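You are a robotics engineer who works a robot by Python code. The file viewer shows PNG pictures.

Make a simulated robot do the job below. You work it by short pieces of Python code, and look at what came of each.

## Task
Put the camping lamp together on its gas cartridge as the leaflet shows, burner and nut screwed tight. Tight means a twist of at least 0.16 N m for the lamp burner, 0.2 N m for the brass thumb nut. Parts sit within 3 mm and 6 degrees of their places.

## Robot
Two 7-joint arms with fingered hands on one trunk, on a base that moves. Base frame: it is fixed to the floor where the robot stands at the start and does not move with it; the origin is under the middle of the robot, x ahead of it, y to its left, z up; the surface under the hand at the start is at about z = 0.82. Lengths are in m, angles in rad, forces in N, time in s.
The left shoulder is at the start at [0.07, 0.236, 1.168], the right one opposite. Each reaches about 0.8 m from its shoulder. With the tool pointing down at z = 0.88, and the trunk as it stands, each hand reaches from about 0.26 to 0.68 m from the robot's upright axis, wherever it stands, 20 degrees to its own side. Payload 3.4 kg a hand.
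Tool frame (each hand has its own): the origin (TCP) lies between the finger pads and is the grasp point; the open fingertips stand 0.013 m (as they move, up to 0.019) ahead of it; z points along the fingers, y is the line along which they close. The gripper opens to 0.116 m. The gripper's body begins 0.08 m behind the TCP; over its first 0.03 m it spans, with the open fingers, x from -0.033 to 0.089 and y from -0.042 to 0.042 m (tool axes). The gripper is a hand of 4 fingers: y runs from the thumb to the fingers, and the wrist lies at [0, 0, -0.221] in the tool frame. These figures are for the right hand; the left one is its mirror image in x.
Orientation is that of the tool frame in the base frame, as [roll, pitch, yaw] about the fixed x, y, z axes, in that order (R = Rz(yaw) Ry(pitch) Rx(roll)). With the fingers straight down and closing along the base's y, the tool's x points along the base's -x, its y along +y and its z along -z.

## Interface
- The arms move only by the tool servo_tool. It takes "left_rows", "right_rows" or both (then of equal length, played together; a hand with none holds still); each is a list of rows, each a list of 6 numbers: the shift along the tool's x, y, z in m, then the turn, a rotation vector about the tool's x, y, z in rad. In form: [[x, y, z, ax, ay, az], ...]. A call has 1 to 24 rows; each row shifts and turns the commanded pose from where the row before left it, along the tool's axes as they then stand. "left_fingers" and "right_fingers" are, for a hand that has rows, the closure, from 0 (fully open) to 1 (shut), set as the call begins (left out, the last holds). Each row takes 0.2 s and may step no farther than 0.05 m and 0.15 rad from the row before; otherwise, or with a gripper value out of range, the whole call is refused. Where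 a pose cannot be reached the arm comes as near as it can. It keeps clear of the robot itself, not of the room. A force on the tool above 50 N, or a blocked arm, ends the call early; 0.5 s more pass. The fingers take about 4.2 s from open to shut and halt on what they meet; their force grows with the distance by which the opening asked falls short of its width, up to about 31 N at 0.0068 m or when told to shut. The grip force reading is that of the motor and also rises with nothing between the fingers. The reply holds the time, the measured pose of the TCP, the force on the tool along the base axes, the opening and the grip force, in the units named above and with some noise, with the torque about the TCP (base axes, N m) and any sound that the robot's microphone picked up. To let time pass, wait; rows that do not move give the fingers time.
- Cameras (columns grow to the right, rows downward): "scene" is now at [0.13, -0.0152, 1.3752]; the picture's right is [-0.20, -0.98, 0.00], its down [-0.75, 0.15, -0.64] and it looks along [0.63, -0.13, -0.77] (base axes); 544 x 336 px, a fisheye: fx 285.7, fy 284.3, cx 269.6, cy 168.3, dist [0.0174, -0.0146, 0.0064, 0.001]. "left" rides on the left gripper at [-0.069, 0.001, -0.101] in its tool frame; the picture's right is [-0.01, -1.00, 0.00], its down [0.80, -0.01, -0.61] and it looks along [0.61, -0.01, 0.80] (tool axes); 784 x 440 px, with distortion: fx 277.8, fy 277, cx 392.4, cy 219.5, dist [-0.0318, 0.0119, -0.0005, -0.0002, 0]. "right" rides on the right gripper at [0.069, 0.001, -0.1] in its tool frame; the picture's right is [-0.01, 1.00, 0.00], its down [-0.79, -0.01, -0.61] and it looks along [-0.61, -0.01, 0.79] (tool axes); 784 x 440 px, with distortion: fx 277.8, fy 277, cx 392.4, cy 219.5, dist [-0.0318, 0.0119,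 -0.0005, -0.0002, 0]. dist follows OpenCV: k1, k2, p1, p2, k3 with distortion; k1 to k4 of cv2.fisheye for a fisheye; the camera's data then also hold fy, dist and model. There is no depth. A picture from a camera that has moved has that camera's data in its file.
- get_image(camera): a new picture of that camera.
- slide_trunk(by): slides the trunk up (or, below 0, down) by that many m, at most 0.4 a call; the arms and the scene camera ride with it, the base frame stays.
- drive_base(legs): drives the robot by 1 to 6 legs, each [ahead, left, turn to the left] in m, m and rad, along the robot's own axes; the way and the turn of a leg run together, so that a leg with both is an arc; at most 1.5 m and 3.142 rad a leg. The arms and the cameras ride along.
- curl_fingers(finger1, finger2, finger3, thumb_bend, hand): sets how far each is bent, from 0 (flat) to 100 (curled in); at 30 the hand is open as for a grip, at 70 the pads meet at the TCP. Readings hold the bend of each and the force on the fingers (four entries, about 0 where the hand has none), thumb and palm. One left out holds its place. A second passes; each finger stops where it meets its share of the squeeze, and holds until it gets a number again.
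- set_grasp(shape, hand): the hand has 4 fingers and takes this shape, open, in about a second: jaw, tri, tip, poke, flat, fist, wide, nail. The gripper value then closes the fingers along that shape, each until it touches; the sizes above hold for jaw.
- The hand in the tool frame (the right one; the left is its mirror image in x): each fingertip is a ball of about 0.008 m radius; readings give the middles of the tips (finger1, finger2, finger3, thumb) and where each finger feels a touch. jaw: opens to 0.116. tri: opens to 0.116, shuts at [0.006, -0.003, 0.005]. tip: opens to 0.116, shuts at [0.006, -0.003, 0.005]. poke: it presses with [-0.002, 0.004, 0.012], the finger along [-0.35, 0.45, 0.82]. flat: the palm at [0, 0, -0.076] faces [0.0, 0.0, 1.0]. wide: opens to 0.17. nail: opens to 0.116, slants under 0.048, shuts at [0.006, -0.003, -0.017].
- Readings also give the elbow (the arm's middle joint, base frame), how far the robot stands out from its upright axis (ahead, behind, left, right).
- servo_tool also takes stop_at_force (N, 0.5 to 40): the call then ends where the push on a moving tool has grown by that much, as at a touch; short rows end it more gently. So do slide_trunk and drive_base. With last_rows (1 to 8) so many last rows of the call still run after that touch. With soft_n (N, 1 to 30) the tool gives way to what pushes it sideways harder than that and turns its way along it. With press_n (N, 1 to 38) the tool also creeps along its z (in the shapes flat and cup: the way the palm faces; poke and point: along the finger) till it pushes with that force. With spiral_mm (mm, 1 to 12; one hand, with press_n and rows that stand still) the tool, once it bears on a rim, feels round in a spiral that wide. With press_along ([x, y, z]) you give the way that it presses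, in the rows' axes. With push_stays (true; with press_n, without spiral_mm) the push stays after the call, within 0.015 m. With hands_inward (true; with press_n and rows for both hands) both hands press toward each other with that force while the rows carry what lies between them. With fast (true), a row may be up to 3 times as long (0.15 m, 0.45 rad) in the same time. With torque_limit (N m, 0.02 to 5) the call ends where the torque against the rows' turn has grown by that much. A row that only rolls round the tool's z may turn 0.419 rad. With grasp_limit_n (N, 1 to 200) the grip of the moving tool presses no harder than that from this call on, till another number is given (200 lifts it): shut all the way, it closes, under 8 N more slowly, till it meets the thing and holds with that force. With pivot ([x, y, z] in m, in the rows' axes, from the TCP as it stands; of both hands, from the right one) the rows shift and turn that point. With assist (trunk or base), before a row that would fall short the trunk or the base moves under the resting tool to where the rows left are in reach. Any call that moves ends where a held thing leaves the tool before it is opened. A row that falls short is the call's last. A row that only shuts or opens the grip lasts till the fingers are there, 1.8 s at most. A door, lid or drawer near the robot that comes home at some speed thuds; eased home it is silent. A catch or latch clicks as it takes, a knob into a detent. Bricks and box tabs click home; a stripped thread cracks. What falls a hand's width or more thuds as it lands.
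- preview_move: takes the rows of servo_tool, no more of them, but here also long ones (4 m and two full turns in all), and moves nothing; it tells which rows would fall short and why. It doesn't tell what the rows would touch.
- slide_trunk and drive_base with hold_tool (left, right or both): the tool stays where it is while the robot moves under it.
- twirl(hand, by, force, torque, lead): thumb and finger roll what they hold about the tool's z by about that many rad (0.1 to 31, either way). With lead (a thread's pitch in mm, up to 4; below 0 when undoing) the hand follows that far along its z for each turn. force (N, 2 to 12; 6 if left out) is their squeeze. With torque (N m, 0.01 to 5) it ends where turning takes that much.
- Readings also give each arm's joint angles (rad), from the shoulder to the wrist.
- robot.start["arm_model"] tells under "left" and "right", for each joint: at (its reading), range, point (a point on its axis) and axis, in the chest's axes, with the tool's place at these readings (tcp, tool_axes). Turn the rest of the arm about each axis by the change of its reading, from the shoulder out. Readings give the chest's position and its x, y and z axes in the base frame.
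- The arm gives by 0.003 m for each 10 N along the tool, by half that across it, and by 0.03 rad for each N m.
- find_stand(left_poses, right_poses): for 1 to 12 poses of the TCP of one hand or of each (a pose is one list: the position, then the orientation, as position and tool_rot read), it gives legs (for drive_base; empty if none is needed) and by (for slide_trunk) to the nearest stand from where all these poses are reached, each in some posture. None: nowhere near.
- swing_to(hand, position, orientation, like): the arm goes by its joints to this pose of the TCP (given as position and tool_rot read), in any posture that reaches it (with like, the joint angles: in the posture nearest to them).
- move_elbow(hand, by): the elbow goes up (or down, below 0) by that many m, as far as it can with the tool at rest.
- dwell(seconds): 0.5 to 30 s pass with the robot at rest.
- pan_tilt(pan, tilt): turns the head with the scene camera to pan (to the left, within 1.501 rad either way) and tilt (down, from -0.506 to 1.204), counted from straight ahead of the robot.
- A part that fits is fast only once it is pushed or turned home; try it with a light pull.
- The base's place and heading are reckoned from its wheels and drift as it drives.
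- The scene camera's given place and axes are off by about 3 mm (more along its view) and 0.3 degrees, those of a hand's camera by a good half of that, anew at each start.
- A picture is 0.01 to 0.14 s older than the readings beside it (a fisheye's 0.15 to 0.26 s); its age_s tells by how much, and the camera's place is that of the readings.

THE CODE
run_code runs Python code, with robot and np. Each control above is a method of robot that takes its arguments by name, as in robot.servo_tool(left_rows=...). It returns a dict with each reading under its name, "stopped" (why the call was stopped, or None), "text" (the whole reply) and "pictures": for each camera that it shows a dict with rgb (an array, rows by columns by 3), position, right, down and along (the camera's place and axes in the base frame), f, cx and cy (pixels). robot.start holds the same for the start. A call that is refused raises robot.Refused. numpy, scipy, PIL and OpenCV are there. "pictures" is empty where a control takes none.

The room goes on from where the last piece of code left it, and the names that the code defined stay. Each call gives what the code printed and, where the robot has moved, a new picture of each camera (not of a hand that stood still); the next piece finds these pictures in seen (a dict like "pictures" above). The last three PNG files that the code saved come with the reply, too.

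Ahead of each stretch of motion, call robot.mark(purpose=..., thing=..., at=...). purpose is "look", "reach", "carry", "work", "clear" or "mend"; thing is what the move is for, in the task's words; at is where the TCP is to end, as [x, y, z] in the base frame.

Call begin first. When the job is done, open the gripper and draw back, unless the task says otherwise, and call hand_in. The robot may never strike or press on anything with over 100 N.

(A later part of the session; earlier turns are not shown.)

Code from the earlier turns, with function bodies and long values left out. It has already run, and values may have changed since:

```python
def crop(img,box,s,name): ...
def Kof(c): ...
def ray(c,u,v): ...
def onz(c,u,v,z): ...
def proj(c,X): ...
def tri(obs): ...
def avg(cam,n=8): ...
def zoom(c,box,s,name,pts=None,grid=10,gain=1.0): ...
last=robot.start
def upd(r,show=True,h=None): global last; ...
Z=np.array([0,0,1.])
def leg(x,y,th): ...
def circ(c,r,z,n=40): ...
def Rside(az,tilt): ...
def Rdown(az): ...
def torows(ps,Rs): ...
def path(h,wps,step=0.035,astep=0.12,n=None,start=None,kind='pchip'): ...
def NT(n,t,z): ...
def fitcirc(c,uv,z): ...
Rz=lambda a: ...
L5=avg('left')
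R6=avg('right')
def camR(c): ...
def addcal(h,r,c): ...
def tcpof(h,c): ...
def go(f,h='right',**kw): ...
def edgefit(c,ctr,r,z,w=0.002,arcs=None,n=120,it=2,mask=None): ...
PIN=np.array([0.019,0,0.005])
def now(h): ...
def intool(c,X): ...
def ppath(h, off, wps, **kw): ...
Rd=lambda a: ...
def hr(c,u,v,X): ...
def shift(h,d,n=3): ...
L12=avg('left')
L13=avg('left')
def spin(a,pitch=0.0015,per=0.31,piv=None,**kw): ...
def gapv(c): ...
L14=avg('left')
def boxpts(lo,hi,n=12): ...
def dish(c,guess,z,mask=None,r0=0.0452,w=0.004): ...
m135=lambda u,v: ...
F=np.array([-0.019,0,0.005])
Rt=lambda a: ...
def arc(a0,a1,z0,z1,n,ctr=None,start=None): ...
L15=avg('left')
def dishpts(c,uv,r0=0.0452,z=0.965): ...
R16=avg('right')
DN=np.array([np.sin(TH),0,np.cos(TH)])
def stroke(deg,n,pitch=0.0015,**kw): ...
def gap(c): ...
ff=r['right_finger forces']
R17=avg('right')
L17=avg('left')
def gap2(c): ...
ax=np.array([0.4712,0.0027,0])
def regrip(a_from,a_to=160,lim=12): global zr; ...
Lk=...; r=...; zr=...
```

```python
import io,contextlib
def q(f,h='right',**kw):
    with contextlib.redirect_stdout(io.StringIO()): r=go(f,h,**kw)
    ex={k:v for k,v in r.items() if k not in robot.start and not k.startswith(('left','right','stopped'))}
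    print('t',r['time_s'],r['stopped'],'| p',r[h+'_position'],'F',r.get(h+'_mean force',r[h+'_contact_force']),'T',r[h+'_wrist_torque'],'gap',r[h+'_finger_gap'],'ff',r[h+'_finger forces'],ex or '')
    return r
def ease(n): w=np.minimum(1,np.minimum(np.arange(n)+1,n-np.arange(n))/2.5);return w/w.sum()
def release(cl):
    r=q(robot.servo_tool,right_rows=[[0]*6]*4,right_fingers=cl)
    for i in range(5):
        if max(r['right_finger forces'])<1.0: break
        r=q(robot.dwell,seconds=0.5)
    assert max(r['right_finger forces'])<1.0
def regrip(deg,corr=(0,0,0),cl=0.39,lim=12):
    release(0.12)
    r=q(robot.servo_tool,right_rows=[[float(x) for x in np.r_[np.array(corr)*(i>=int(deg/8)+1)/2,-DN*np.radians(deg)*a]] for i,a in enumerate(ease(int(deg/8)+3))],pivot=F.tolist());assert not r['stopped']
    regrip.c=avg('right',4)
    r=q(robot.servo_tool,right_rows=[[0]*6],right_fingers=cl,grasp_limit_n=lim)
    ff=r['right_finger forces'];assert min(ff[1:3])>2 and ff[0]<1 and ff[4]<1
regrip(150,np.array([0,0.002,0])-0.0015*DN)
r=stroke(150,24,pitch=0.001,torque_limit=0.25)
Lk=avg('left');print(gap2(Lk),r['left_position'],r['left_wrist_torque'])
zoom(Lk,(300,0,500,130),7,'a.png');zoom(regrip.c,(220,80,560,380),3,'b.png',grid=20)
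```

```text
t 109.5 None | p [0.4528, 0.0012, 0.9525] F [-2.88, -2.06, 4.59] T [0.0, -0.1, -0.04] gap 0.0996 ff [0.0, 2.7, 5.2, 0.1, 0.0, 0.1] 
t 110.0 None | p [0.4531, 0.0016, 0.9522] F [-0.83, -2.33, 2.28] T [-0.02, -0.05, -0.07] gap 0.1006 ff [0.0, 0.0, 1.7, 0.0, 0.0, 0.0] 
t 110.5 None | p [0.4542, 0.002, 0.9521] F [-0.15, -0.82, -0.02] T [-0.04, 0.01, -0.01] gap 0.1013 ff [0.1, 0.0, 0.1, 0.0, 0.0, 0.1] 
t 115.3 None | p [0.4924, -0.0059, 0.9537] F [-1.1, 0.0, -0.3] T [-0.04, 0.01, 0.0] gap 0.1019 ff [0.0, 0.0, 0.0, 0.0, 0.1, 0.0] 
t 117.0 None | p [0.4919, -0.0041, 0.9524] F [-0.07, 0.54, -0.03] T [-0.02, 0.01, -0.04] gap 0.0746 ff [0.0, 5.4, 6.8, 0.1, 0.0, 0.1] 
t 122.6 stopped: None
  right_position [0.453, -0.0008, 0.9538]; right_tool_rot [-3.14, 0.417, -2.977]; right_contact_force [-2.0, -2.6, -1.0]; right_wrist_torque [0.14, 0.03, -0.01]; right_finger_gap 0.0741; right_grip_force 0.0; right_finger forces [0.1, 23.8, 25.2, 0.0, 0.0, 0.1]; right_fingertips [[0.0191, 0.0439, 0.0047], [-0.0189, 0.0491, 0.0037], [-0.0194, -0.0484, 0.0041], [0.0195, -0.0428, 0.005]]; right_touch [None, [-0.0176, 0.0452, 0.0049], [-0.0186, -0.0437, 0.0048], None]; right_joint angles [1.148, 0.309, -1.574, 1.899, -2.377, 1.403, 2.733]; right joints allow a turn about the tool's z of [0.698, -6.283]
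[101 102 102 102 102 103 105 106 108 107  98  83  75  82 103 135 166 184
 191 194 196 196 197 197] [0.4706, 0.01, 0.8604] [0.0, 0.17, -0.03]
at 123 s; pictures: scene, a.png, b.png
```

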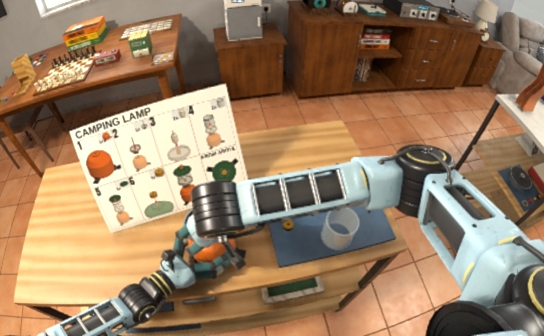

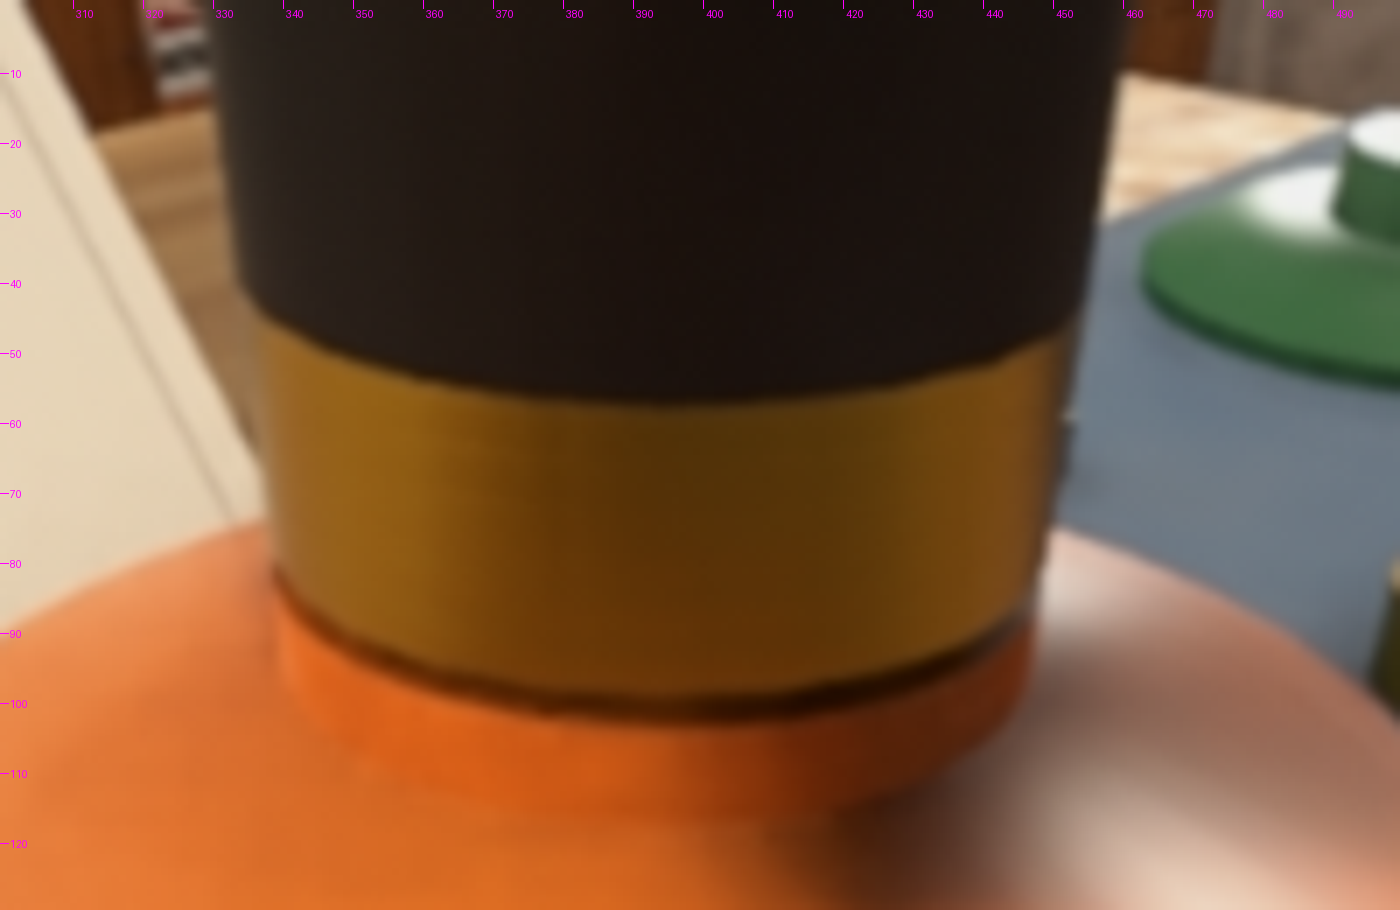

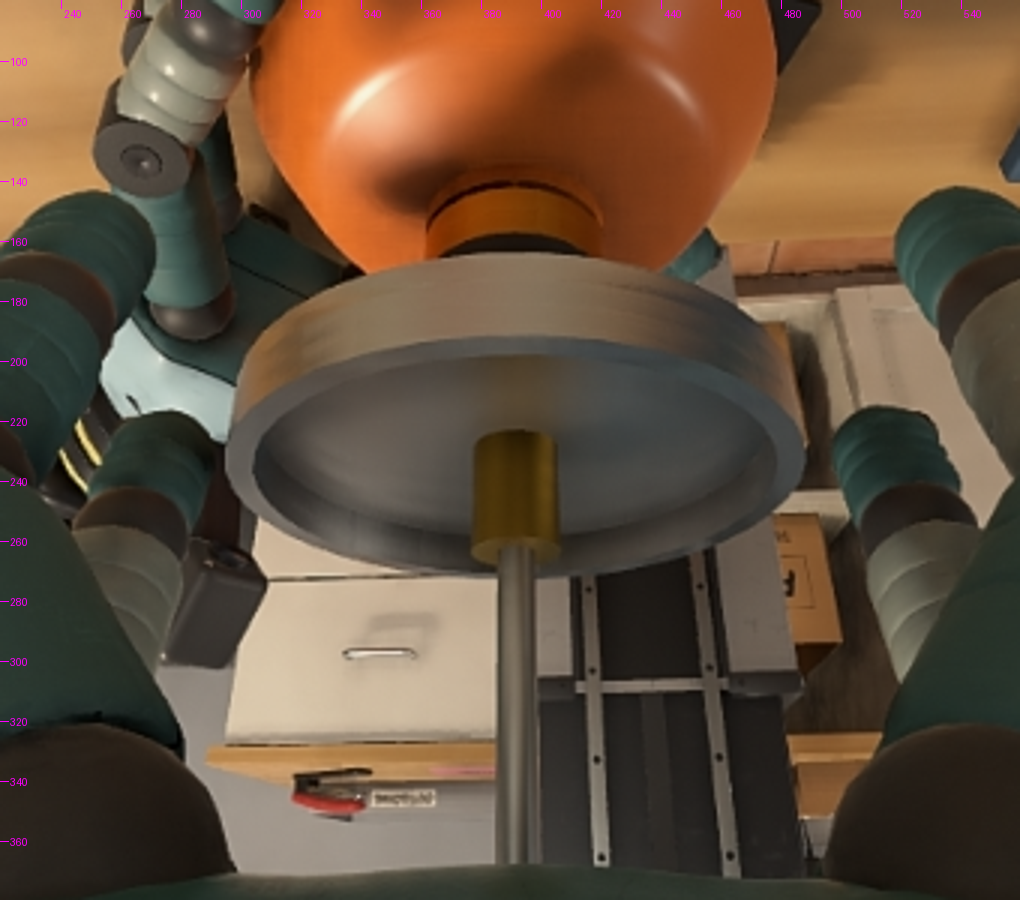

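```python
def release(cl):
    r=q(robot.servo_tool,right_rows=[[0]*6]*9,right_fingers=cl)
    for i in range(5):
        if max(r['right_finger forces'])<1.0: break
        r=q(robot.dwell,seconds=0.5)
    assert max(r['right_finger forces'])<1.0
regrip(150,np.array([0,-0.0007,0]))
r=stroke(150,24,pitch=0.001,torque_limit=0.22)
Lk=avg('left');print(gap2(Lk),r['left_position'],r['left_wrist_torque'])
zoom(Lk,(300,0,500,130),7,'a.png');zoom(regrip.c,(220,80,560,380),3,'b.png',grid=20)
```

```text
t 125.5 None | p [0.4534, 0.0, 0.9545] F [-2.57, -1.24, 2.17] T [0.0, -0.03, -0.04] gap 0.1031 ff [0.1, 0.0, 0.1, 0.0, 0.0, 0.0] 
t 130.3 None | p [0.4916, -0.0036, 0.955] F [0.2, 0.1, 0.0] T [0.01, -0.04, -0.01] gap 0.1026 ff [0.1, 0.1, 0.0, 0.0, 0.0, 0.0] 
t 132.0 None | p [0.4911, -0.0035, 0.9522] F [0.16, -0.31, -0.23] T [-0.1, 0.01, 0.0] gap 0.0731 ff [0.0, 6.1, 5.8, 0.0, 0.0, 0.0] 
t 137.4 stopped: None
  right_position [0.4531, 0.0009, 0.9533]; right_tool_rot [-3.138, 0.417, -2.972]; right_contact_force [-3.7, -1.7, -2.0]; right_wrist_torque [0.1, 0.04, -0.01]; right_finger_gap 0.0736; right_grip_force 0.1; right_finger forces [0.0, 23.9, 24.7, 0.1, 0.0, 0.1]; right_fingertips [[0.0195, 0.0441, 0.0043], [-0.0187, 0.049, 0.0043], [-0.0189, -0.0496, 0.0043], [0.0195, -0.0438, 0.0052]]; right_touch [None, [-0.0192, 0.0443, 0.0049], [-0.019, -0.0445, 0.0059], None]; right_joint angles [1.185, 0.305, -1.609, 1.899, -2.354, 1.382, 2.756]; right joints allow a turn about the tool's z of [0.698, -6.283]
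[100 102 103 103 103 102 103 105 107 110 111 108  98  89  96 126 162 183
 191 194 195 196 196 195] [0.471, 0.0107, 0.8605] [0.02, 0.23, 0.0]
at 137 s; pictures: scene, a.png, b.png
```

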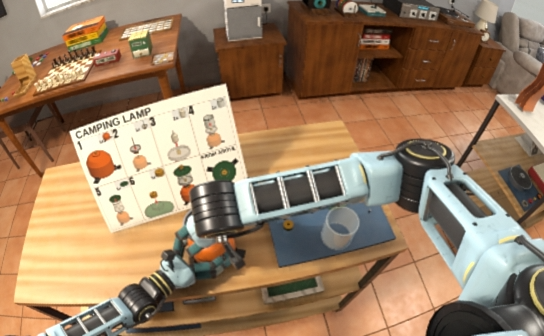

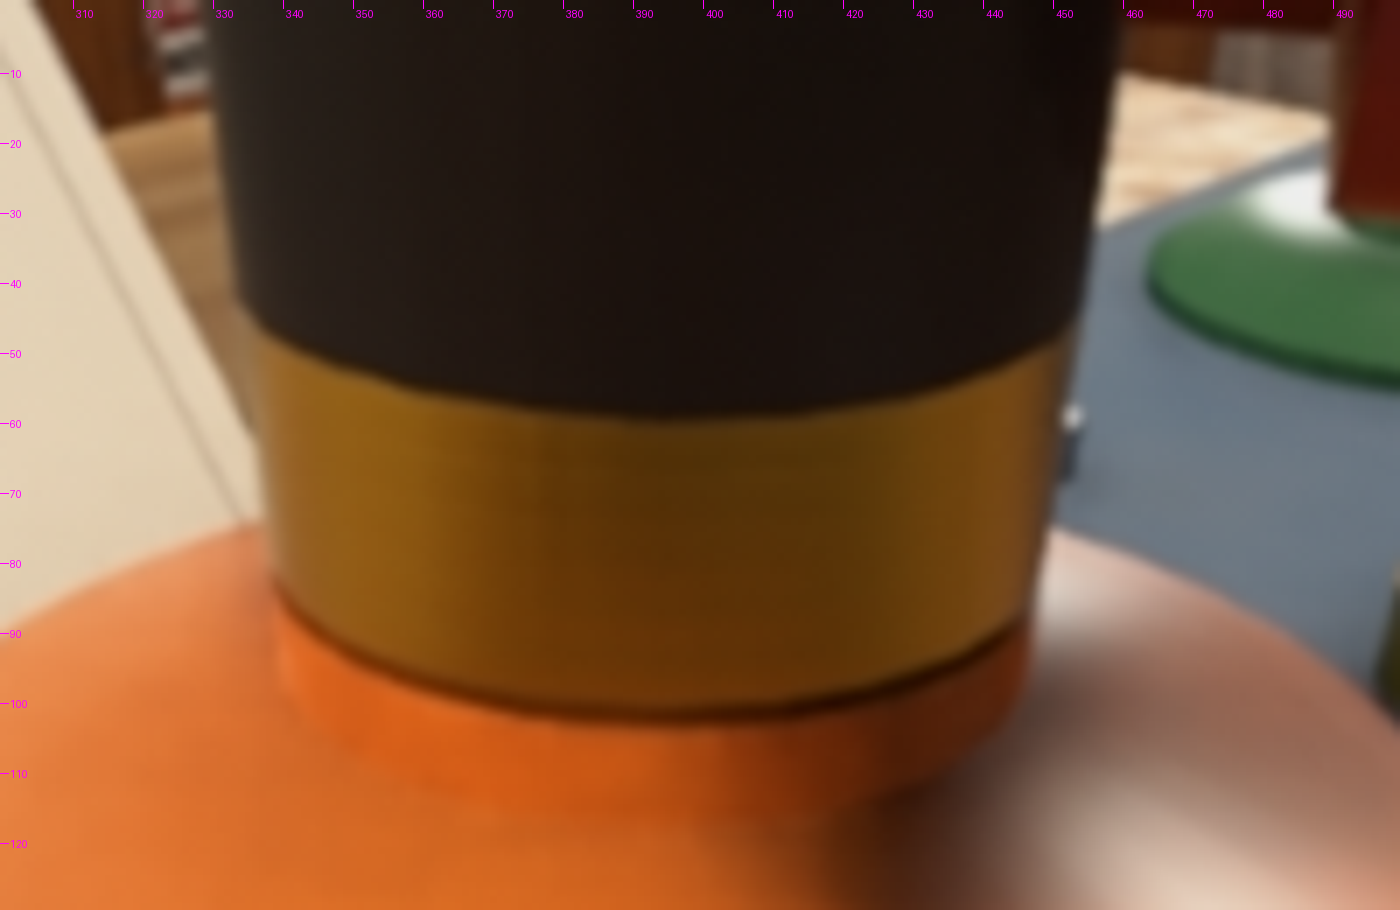

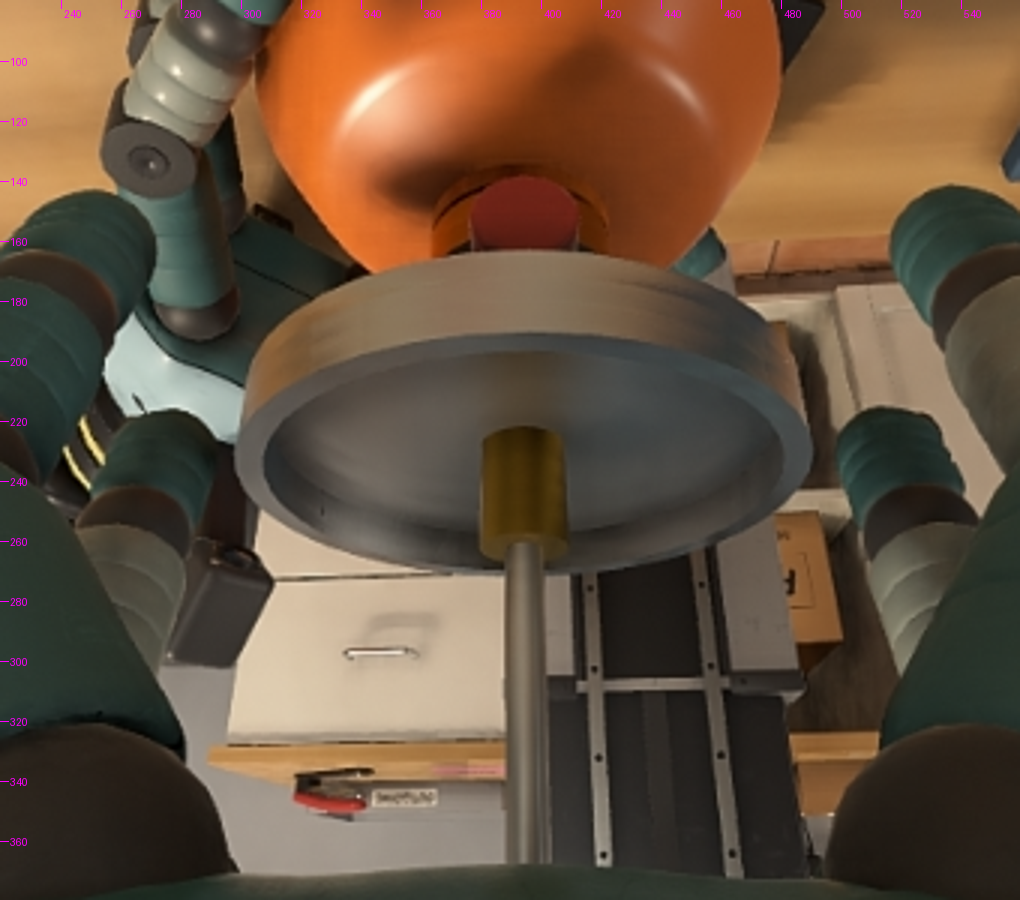

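```python
def taxis(r):
    Fm=np.array(r.get('right_mean force',r['right_contact_force']));d=np.array(r['right_position'])-ax
    return round(r['right_wrist_torque'][2]+d[0]*Fm[1]-d[1]*Fm[0],3)
def slow(deg,n,lim):
    a=np.radians(deg)/n
    r=q(robot.servo_tool,right_rows=[[float(x) for x in np.r_[DN*a*0.001/2/np.pi,DN*a]]]*n,pivot=F.tolist(),torque_limit=lim)
    print('   az',round(np.degrees(r['right_tool_rot'][2])+180,1),'T axis',taxis(r),'left',r['left_wrist_torque'],r['left_tool_rot']);return r
regrip(150)
for deg,n in ((60,16),(45,20),(45,20)):
    r=slow(deg,n,0.18)
    if r['stopped'] or taxis(r)>0.12: break
Lk=avg('left');print(gap2(Lk))
zoom(Lk,(300,0,500,130),7,'a.png')
```

```text
t 141.1 None | p [0.4523, 0.0007, 0.9527] F [-1.47, -1.18, 2.98] T [-0.04, -0.01, 0.0] gap 0.1022 ff [0.0, 0.1, 0.0, 0.0, 0.0, 0.0] 
t 146.0 None | p [0.4925, -0.0038, 0.9538] F [0.5, 0.0, -0.2] T [-0.01, 0.02, 0.01] gap 0.103 ff [0.0, 0.0, 0.0, 0.1, 0.0, 0.1] 
t 147.6 None | p [0.493, -0.0029, 0.9537] F [-0.52, -0.7, -0.6] T [0.02, -0.08, 0.01] gap 0.0749 ff [0.0, 6.5, 5.1, 0.0, 0.1, 0.0] 
t 151.5 None | p [0.4749, -0.016, 0.9538] F [0.6, -3.0, -0.4] T [0.01, -0.01, 0.05] gap 0.0743 ff [0.0, 24.2, 24.9, 0.0, 0.1, 0.0] 
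   az 99.4 T axis 0.05 left [0.04, 0.15, -0.05] [-3.128, 1.365, 2.0]
t 156.1 None | p [0.4617, -0.0129, 0.9541] F [-3.1, -2.1, 0.5] T [0.11, 0.12, 0.07] gap 0.0744 ff [0.0, 25.9, 24.5, 0.0, 0.0, 0.0] 
   az 54.3 T axis 0.042 left [0.05, 0.21, -0.04] [-3.125, 1.366, 2.004]
t 160.8 None | p [0.4525, 0.0011, 0.9543] F [-2.3, 0.2, -2.2] T [0.09, 0.02, 0.04] gap 0.0747 ff [0.1, 24.4, 24.7, 0.1, 0.0, 0.0] 
   az 9.4 T axis 0.033 left [0.0, 0.2, 0.04] [-3.117, 1.366, 2.013]
[ 98 100 101 102 103 103 103 104 105 107 109 110 111 107 102 120 154 176
 184 188 189 191 191 190]
at 161 s; pictures: scene, a.png
```

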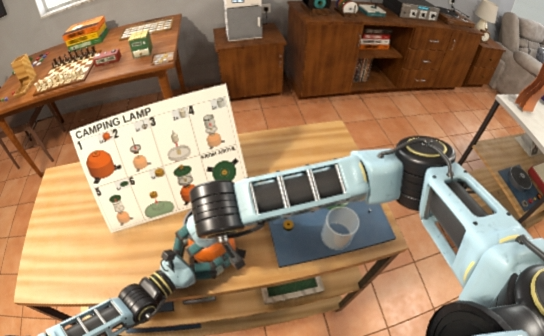

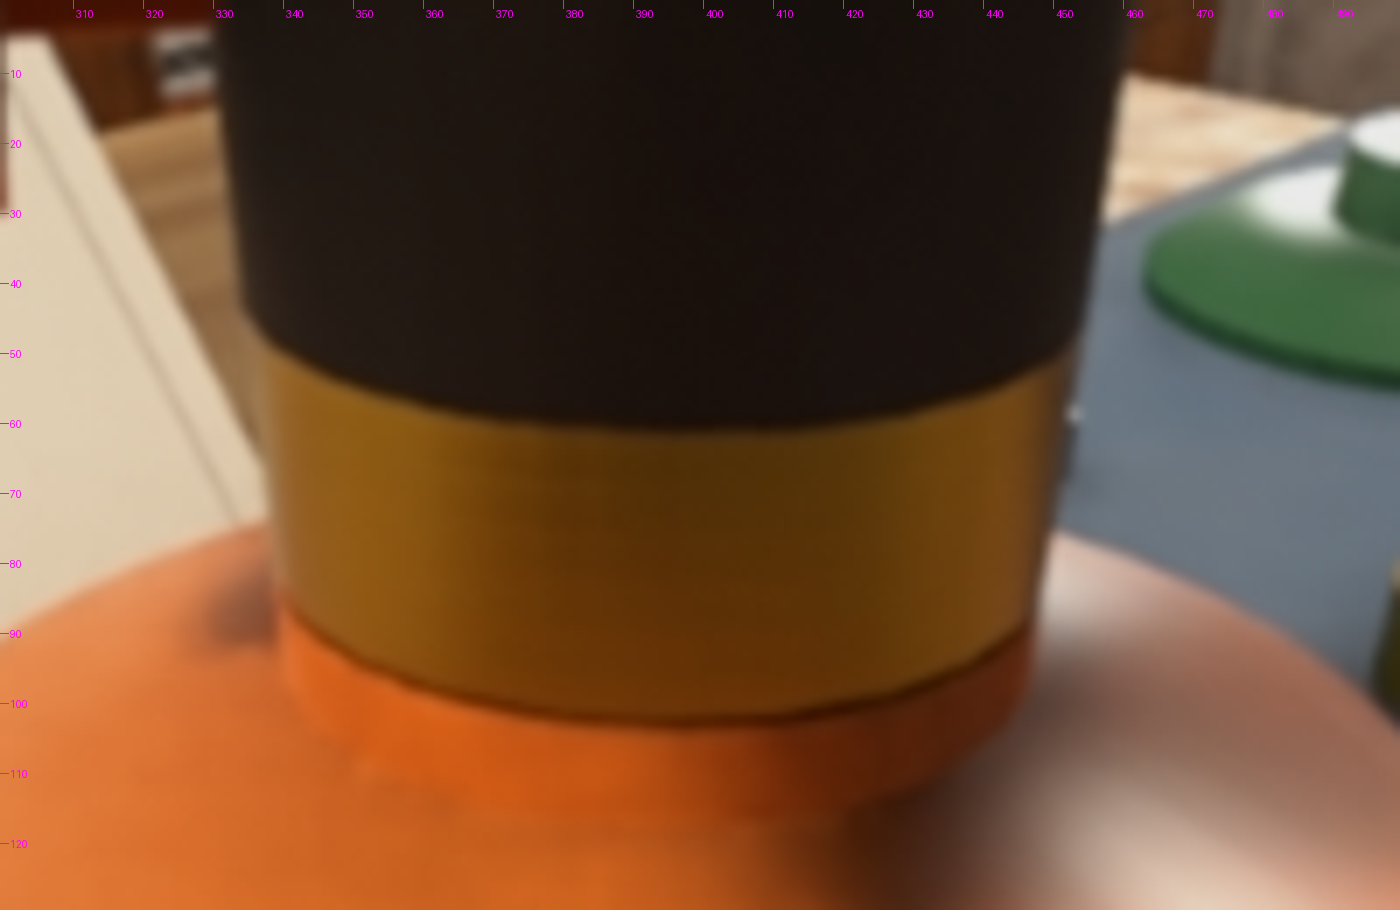

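```python
regrip(150)
for deg,n in ((50,20),(50,20),(50,20)):
    r=slow(deg,n,0.2)
    if r['stopped'] or taxis(r)>0.12: break
Lk=avg('left');print(gap2(Lk))
zoom(Lk,(300,0,500,130),7,'a.png')
```

```text
t 163.6 None | p [0.4534, 0.0009, 0.9552] F [-2.94, -0.45, 1.88] T [-0.01, -0.03, 0.01] gap 0.1029 ff [0.1, 0.0, 0.0, 0.0, 0.0, 0.1] 
t 168.5 None | p [0.4902, -0.004, 0.9547] F [0.3, 0.9, 0.7] T [-0.01, -0.01, -0.02] gap 0.1025 ff [0.1, 0.1, 0.0, 0.0, 0.0, 0.0] 
t 170.3 None | p [0.4901, -0.0039, 0.9542] F [-0.05, 0.04, -0.3] T [0.02, -0.02, 0.01] gap 0.0748 ff [0.0, 7.7, 7.8, 0.0, 0.0, 0.0] 
t 175.0 None | p [0.4785, -0.0146, 0.9529] F [0.8, -1.0, -0.5] T [-0.04, 0.09, 0.04] gap 0.0747 ff [0.1, 24.3, 24.4, 0.1, 0.0, 0.0] 
   az 109.0 T axis 0.047 left [0.05, 0.16, -0.04] [-3.127, 1.368, 2.004]
t 179.6 None | p [0.463, -0.0141, 0.9535] F [-2.7, -1.5, -1.7] T [0.07, 0.16, 0.1] gap 0.0747 ff [0.1, 25.7, 24.5, 0.0, 0.0, 0.0] 
   az 59.3 T axis 0.067 left [0.01, 0.18, -0.07] [-3.121, 1.366, 2.006]
t 182.3 stopped in row 9 (right hand): the torque grew by the amount asked; the commanded pose is now the measured one | p [0.4575, -0.0096, 0.9536] F [-0.5, 0.3, 0.2] T [0.03, 0.01, 0.0] gap 0.0747 ff [0.0, 25.5, 24.6, 0.0, 0.1, 0.0] 
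   az 40.3 T axis -0.01 left [0.03, 0.19, -0.07] [-3.121, 1.363, 2.009]
[105 106 106 107 108 110 111 112 113 112 114 115 118 120 123 132 154 182
 197 201 202 203 203 202]
at 182 s; pictures: scene, right, a.png
```

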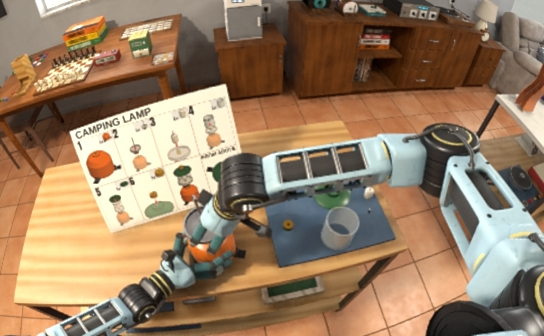

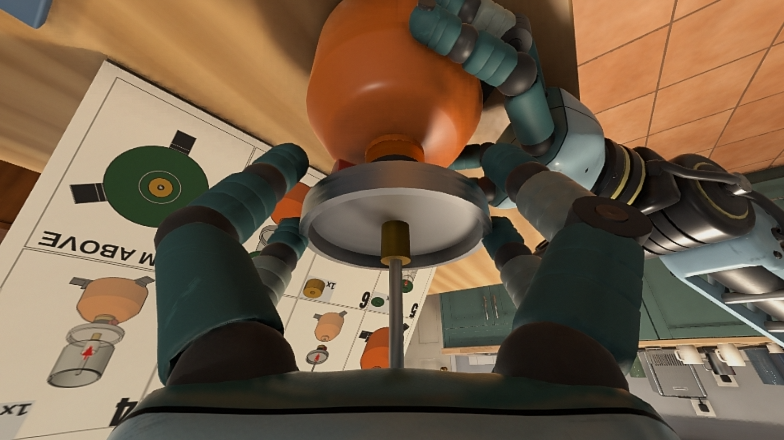

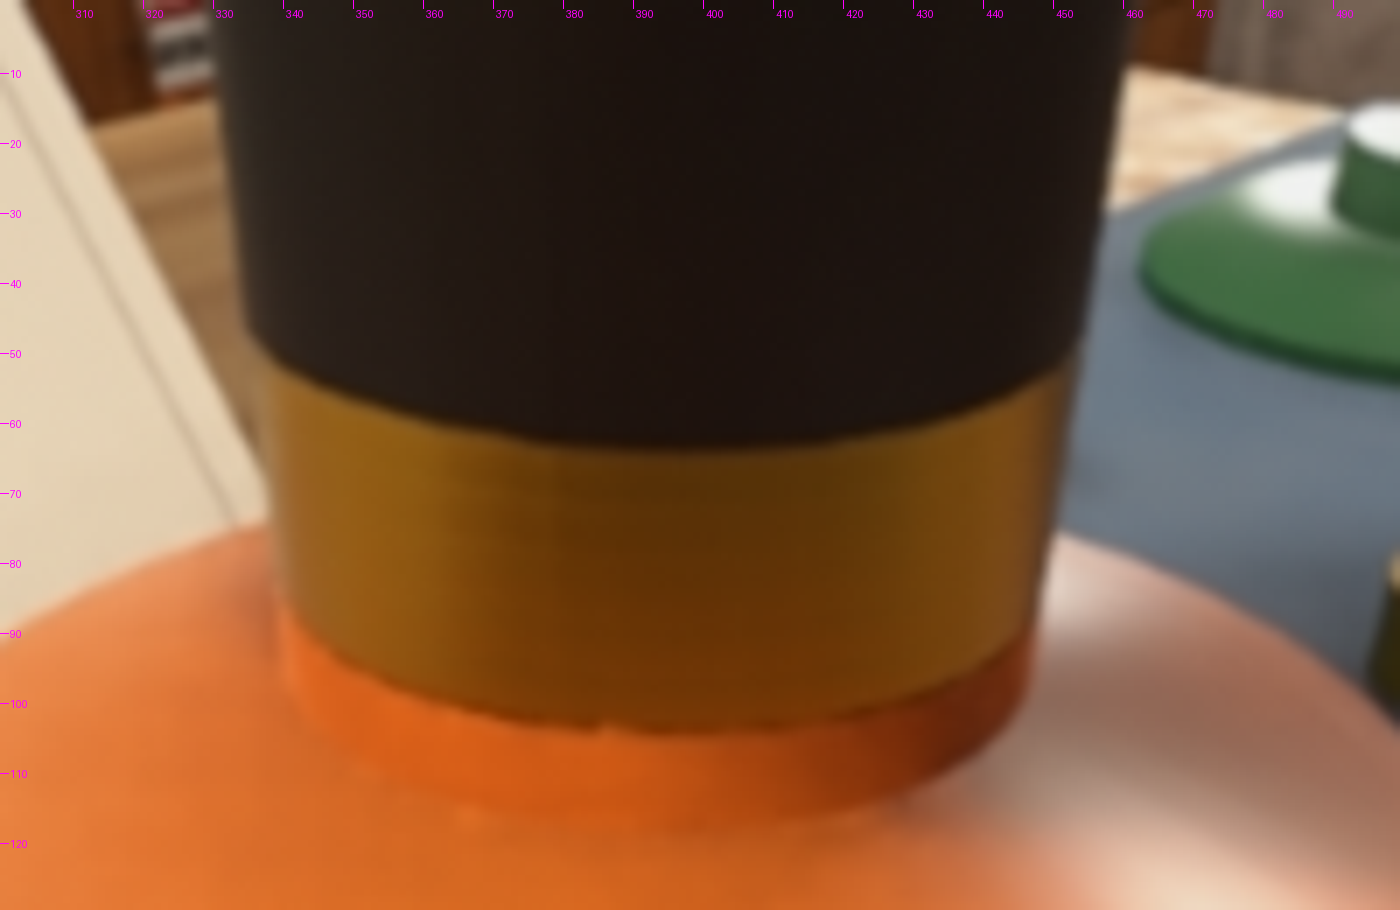

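```python
for i in range(8):
    r=slow(1.0,2,0.3)
    if taxis(r)>0.23 or r['stopped']: break
Lk=avg('left');print(gap(Lk))
```

```text
t 183.3 None | p [0.4574, -0.0093, 0.9538] F [-2.7, -1.8, -0.7] T [0.0, 0.01, 0.21] gap 0.0747 ff [0.0, 25.4, 25.3, 0.0, 0.0, 0.1] 
   az 39.8 T axis 0.202 left [0.0, 0.15, -0.07] [-3.122, 1.364, 2.005]
t 184.4 None | p [0.457, -0.0093, 0.9538] F [-1.7, -2.0, -0.9] T [0.03, 0.02, 0.31] gap 0.0747 ff [0.0, 25.6, 25.3, 0.0, 0.0, 0.0] 
   az 38.8 T axis 0.318 left [0.02, 0.16, -0.22] [-3.122, 1.367, 2.0]
(np.float64(64.05), np.float64(111.8))
at 184 s; pictures: scene
```

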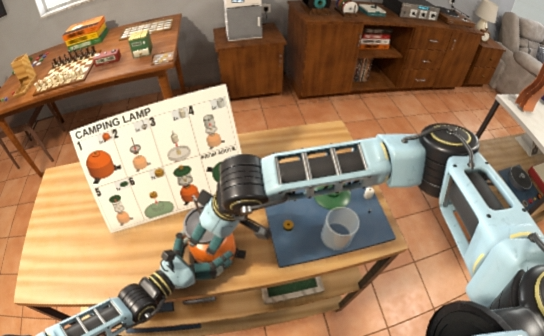

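```python
robot.mark(purpose='clear',thing='lamp burner',at=[0.43,-0.06,1.03])
release(0.12)
man=np.array([0.4095,-0.434,0])
robot.mark(purpose='reach',thing='mantle',at=[0.427,-0.428,0.86])
p,R=now('right');f0=p+R.apply(F);u=np.array([np.cos(np.radians(-141)),np.sin(np.radians(-141)),0])
Rm=Rd(20)
rows=ppath('right',F,[(f0+0.025*u+0.035*Z,Rt(39)),([0.425,-0.05,1.02],Rt(39)),([0.425,-0.16,1.02],Rside(np.radians(32),np.radians(76)))],step=0.03)
print(path.pts)
r=q(robot.servo_tool,right_rows=rows);assert not r['stopped']
rows=ppath('right',PIN,[([0.405,-0.37,0.985],Rm),(man+0.895*Z,Rm)],step=0.03);print(path.pts)
r=q(robot.servo_tool,right_rows=rows,right_fingers=0.72)
R20=avg('right');L20=avg('left');S20=avg('scene');print(gap(L20))
p,R=tcpof('right',R20)
zoom(R20,(290,60,500,260),6,'a.png',proj(R20,np.vstack([p+R.apply(last['right_fingertips']),man+0.868*Z])))
```

```text
t 187.2 None | p [0.458, -0.007, 0.953] F [-2.39, -1.94, 2.53] T [-0.01, 0.0, 0.02] gap 0.1026 ff [0.0, 0.1, 0.1, 0.0, 0.0, 0.1] 
[[ 0.4732  0.003   0.9565]
 [ 0.4684 -0.      0.9669]
 [ 0.4582 -0.0085  0.9852]
 [ 0.442  -0.0233  1.0045]
 [ 0.4262 -0.0436  1.019 ]
 [ 0.425  -0.0666  1.02  ]
 [ 0.425  -0.0924  1.02  ]
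 [ 0.425  -0.1213  1.02  ]
 [ 0.425  -0.1466  1.02  ]
 [ 0.425  -0.16    1.02  ]]
t 190.6 None | p [0.4073, -0.1696, 1.0195] F [0.5, -0.6, 0.6] T [0.0, 0.0, 0.0] gap 0.1028 ff [0.0, 0.0, 0.0, 0.0, 0.0, 0.0] 
[[ 0.3933 -0.181   1.0108]
 [ 0.3941 -0.1941  1.0107]
 [ 0.3956 -0.2194  1.01  ]
 [ 0.3974 -0.2493  1.0082]
 [ 0.3991 -0.2773  1.0053]
 [ 0.4007 -0.3034  1.0015]
 [ 0.4022 -0.3275  0.9968]
 [ 0.4036 -0.3496  0.9913]
 [ 0.405  -0.3696  0.9851]
 [ 0.4062 -0.3877  0.9737]
 [ 0.4073 -0.4042  0.9539]
 [ 0.4084 -0.4189  0.9285]
 [ 0.4091 -0.4293  0.9063]
 [ 0.4095 -0.434   0.895 ]]
t 193.8 None | p [0.4303, -0.4241, 0.9] F [0.3, -0.3, -0.5] T [0.02, -0.01, 0.01] gap 0.0313 ff [0.0, 0.0, 0.0, 0.0, 0.0, 0.0] 
(np.float64(64.4), np.float64(116.63))
at 194 s; pictures: scene, right, a.png
```

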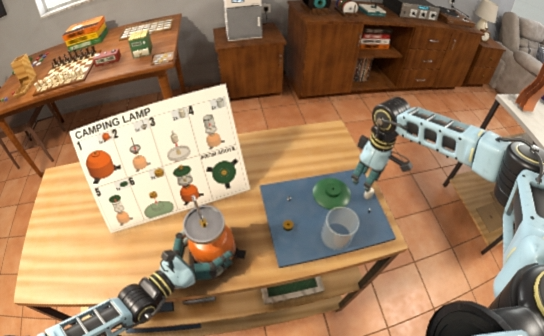

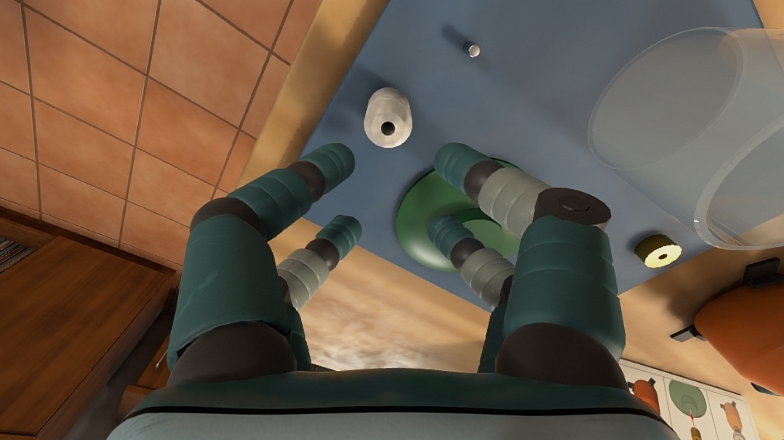

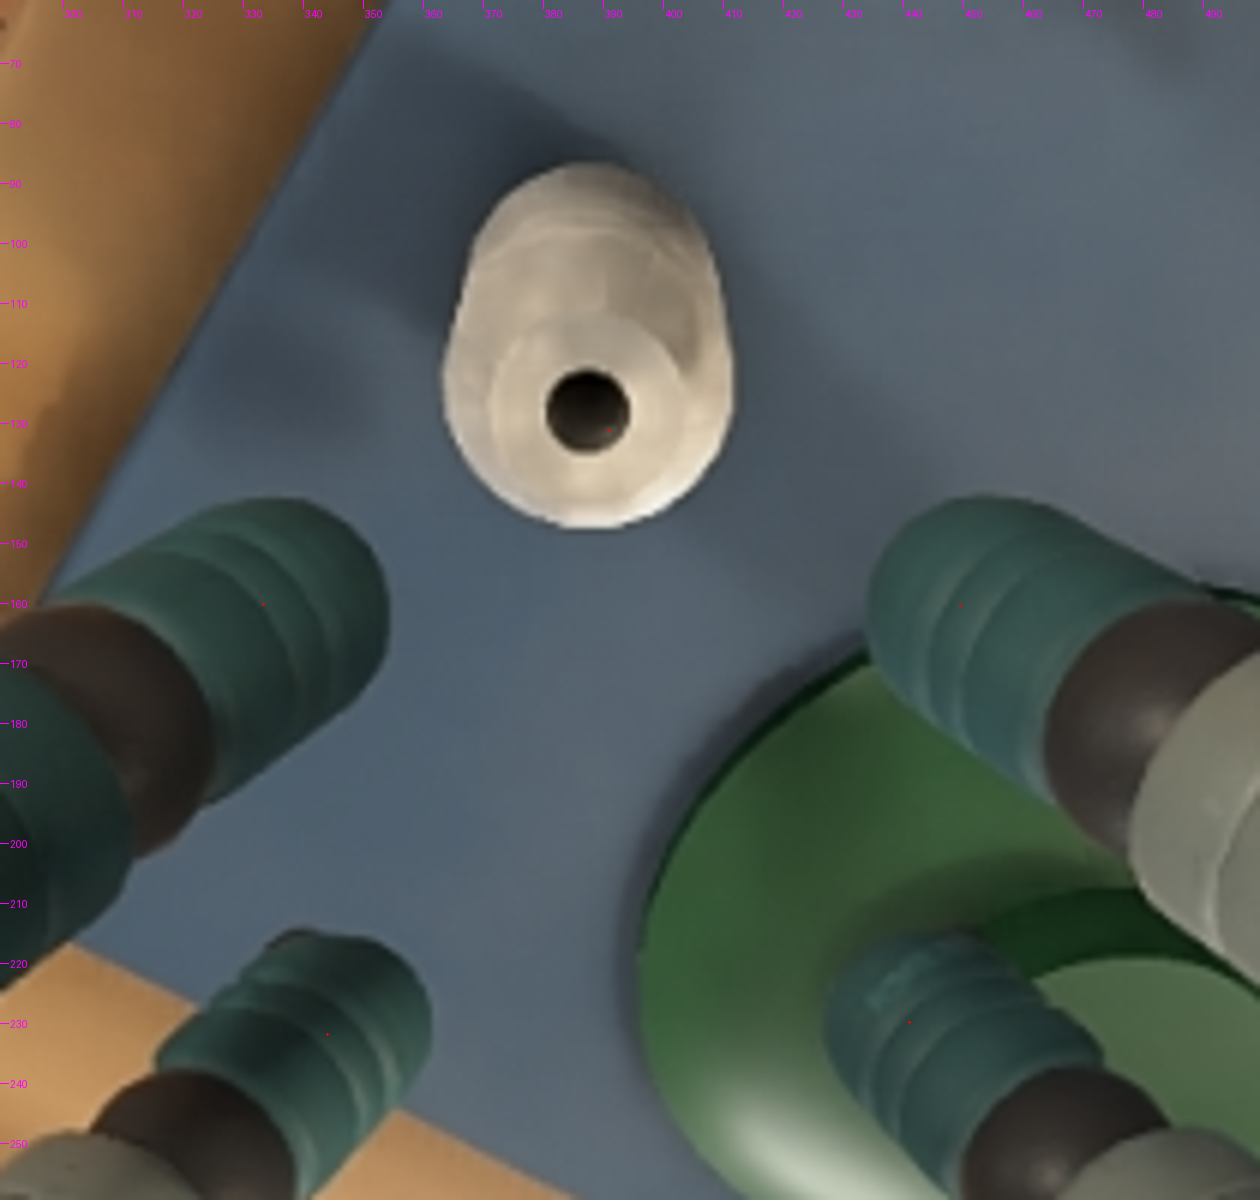

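```python
print(tri([(R20,387.4,128),(L5,557.5,22)]),tri([(R20,387.4,128),(R6,272.6,51)]))
m=onz(R20,387.4,128,0.868);print(m,intool(R20,m))
PINc=np.array([0.019,0.0006,0.005])
man=np.r_[m[:2],0]
r=q(robot.servo_tool,right_rows=ppath('right',PINc,[(man+0.877*Z,Rm),(man+0.853*Z,Rm)],step=0.012))
R21=avg('right');p,R=tcpof('right',R21);print(p+R.apply(PINc))
zoom(R21,(290,60,500,260),6,'a.png',proj(R21,np.vstack([p+R.apply(last['right_fingertips']),man+0.868*Z])))
```

```text
(array([ 0.4097, -0.4361,  0.8672]), [np.float64(0.0007898412816434325), np.float64(0.0007898412816431809)]) (array([ 0.4099, -0.4355,  0.8636]), [np.float64(0.00016515340470990938), np.float64(0.00016515340470997915)])
[ 0.4086 -0.4361  0.868 ] [ 0.0237 -0.0022  0.0302]
t 195.7 None | p [0.425, -0.4297, 0.8583] F [-0.4, 0.4, 0.2] T [0.03, 0.0, -0.01] gap 0.0313 ff [0.0, 0.0, 0.0, 0.0, 0.0, 0.1] 
[ 0.4072 -0.437   0.8521]
at 196 s; pictures: scene, right, a.png
```

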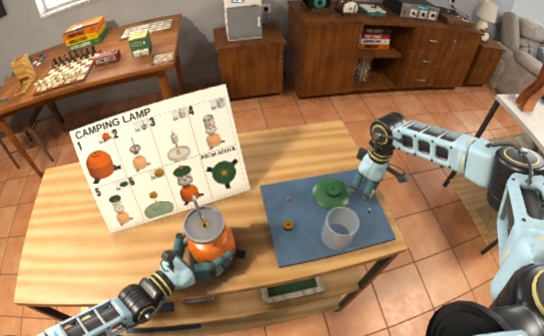

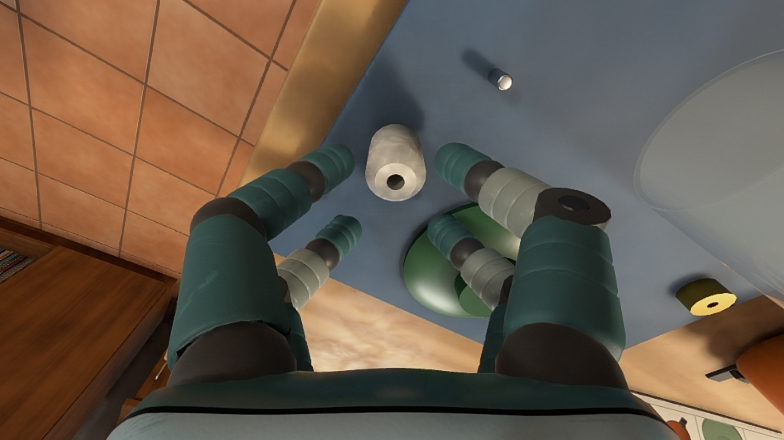

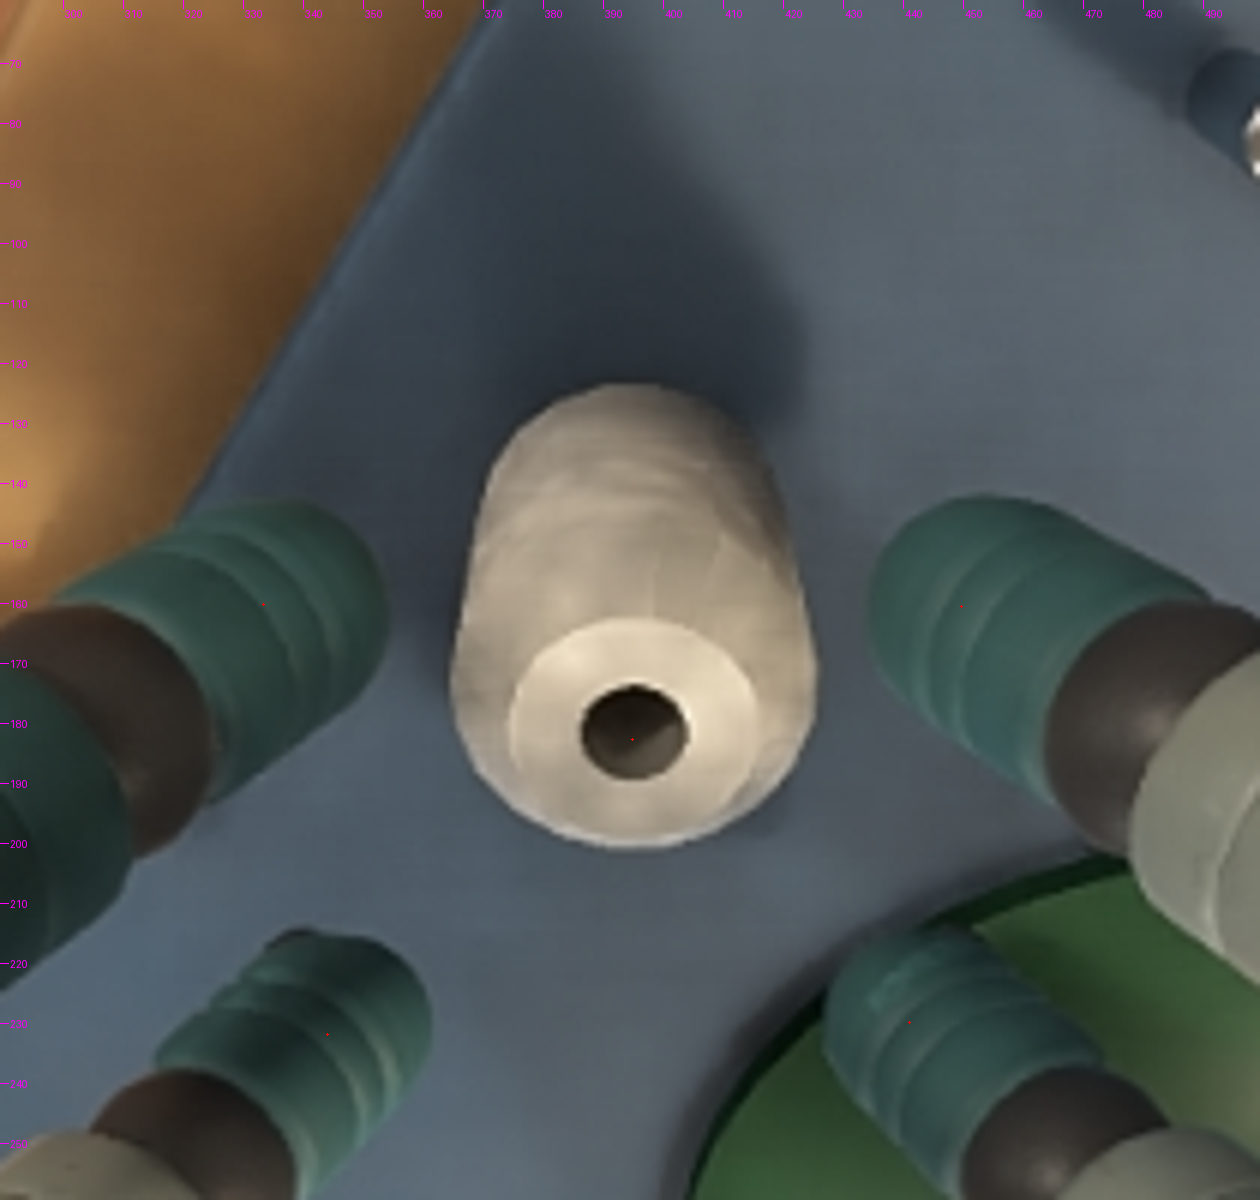

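```python
r=go(robot.servo_tool,right_rows=[[0]*6],right_fingers=1,grasp_limit_n=3)
for i in range(4):
    if min(r['right_finger forces'][0],r['right_finger forces'][4])>1.5: break
    r=go(robot.dwell,seconds=0.5)
R22=avg('right')
robot.mark(purpose='carry',thing='mantle',at=[0.489,0.009,1.003])
r=go(robot.servo_tool,right_rows=[[0,0,-float(0.032*a),0,0,0] for a in ease(6)])
R23=avg('right');L23=avg('left')
zoom(np.hstack([c['rgb'][100:220,330:460] for c in (R22,R23)]),(0,0,260,120),6,'a.png')
```

```text
t 197.9 stopped: None
  right_position [0.4249, -0.4297, 0.8583]; right_tool_rot [-3.14, 0.001, -2.795]; right_contact_force [0.0, 0.2, 0.6]; right_mean force [0.03, -0.03, -0.01]; right_wrist_torque [0.0, 0.01, -0.04]; right_finger_gap 0.0116; right_grip_force 3.0; right_finger forces [2.8, 0.1, 0.1, 0.1, 2.7, 0.0]; right_fingertips [[0.0188, 0.0192, 0.004], [-0.019, 0.0055, 0.004], [-0.0193, -0.0084, 0.0038], [0.0191, -0.0149, 0.0038]]; right_touch [[0.0175, 0.0128, 0.0039], None, None, [0.0194, -0.0093, 0.0038]]; right_joint angles [1.225, 0.922, -1.686, 1.248, -1.656, 1.131, 1.29]; right joints allow a turn about the tool's z of [1.745, -4.189]
t 199.8 stopped: None
  right_position [0.426, -0.4286, 0.8903]; right_tool_rot [-3.14, 0.001, -2.795]; right_contact_force [0.5, 0.7, 0.8]; right_wrist_torque [0.0, 0.0, 0.01]; right_finger_gap 0.0115; right_grip_force 3.8; right_finger forces [2.7, 0.0, 0.0, 0.0, 2.7, 0.1]; right_fingertips [[0.0188, 0.0192, 0.004], [-0.019, 0.0055, 0.004], [-0.0193, -0.0084, 0.0038], [0.0191, -0.0149, 0.0038]]; right_touch [[0.0188, 0.012, 0.004], None, None, [0.0195, -0.0091, 0.0036]]; right_joint angles [1.279, 0.969, -1.669, 1.328, -1.658, 1.201, 1.316]; right joints allow a turn about the tool's z of [1.571, -4.189]
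at 200 s; pictures: scene, right, a.png
```

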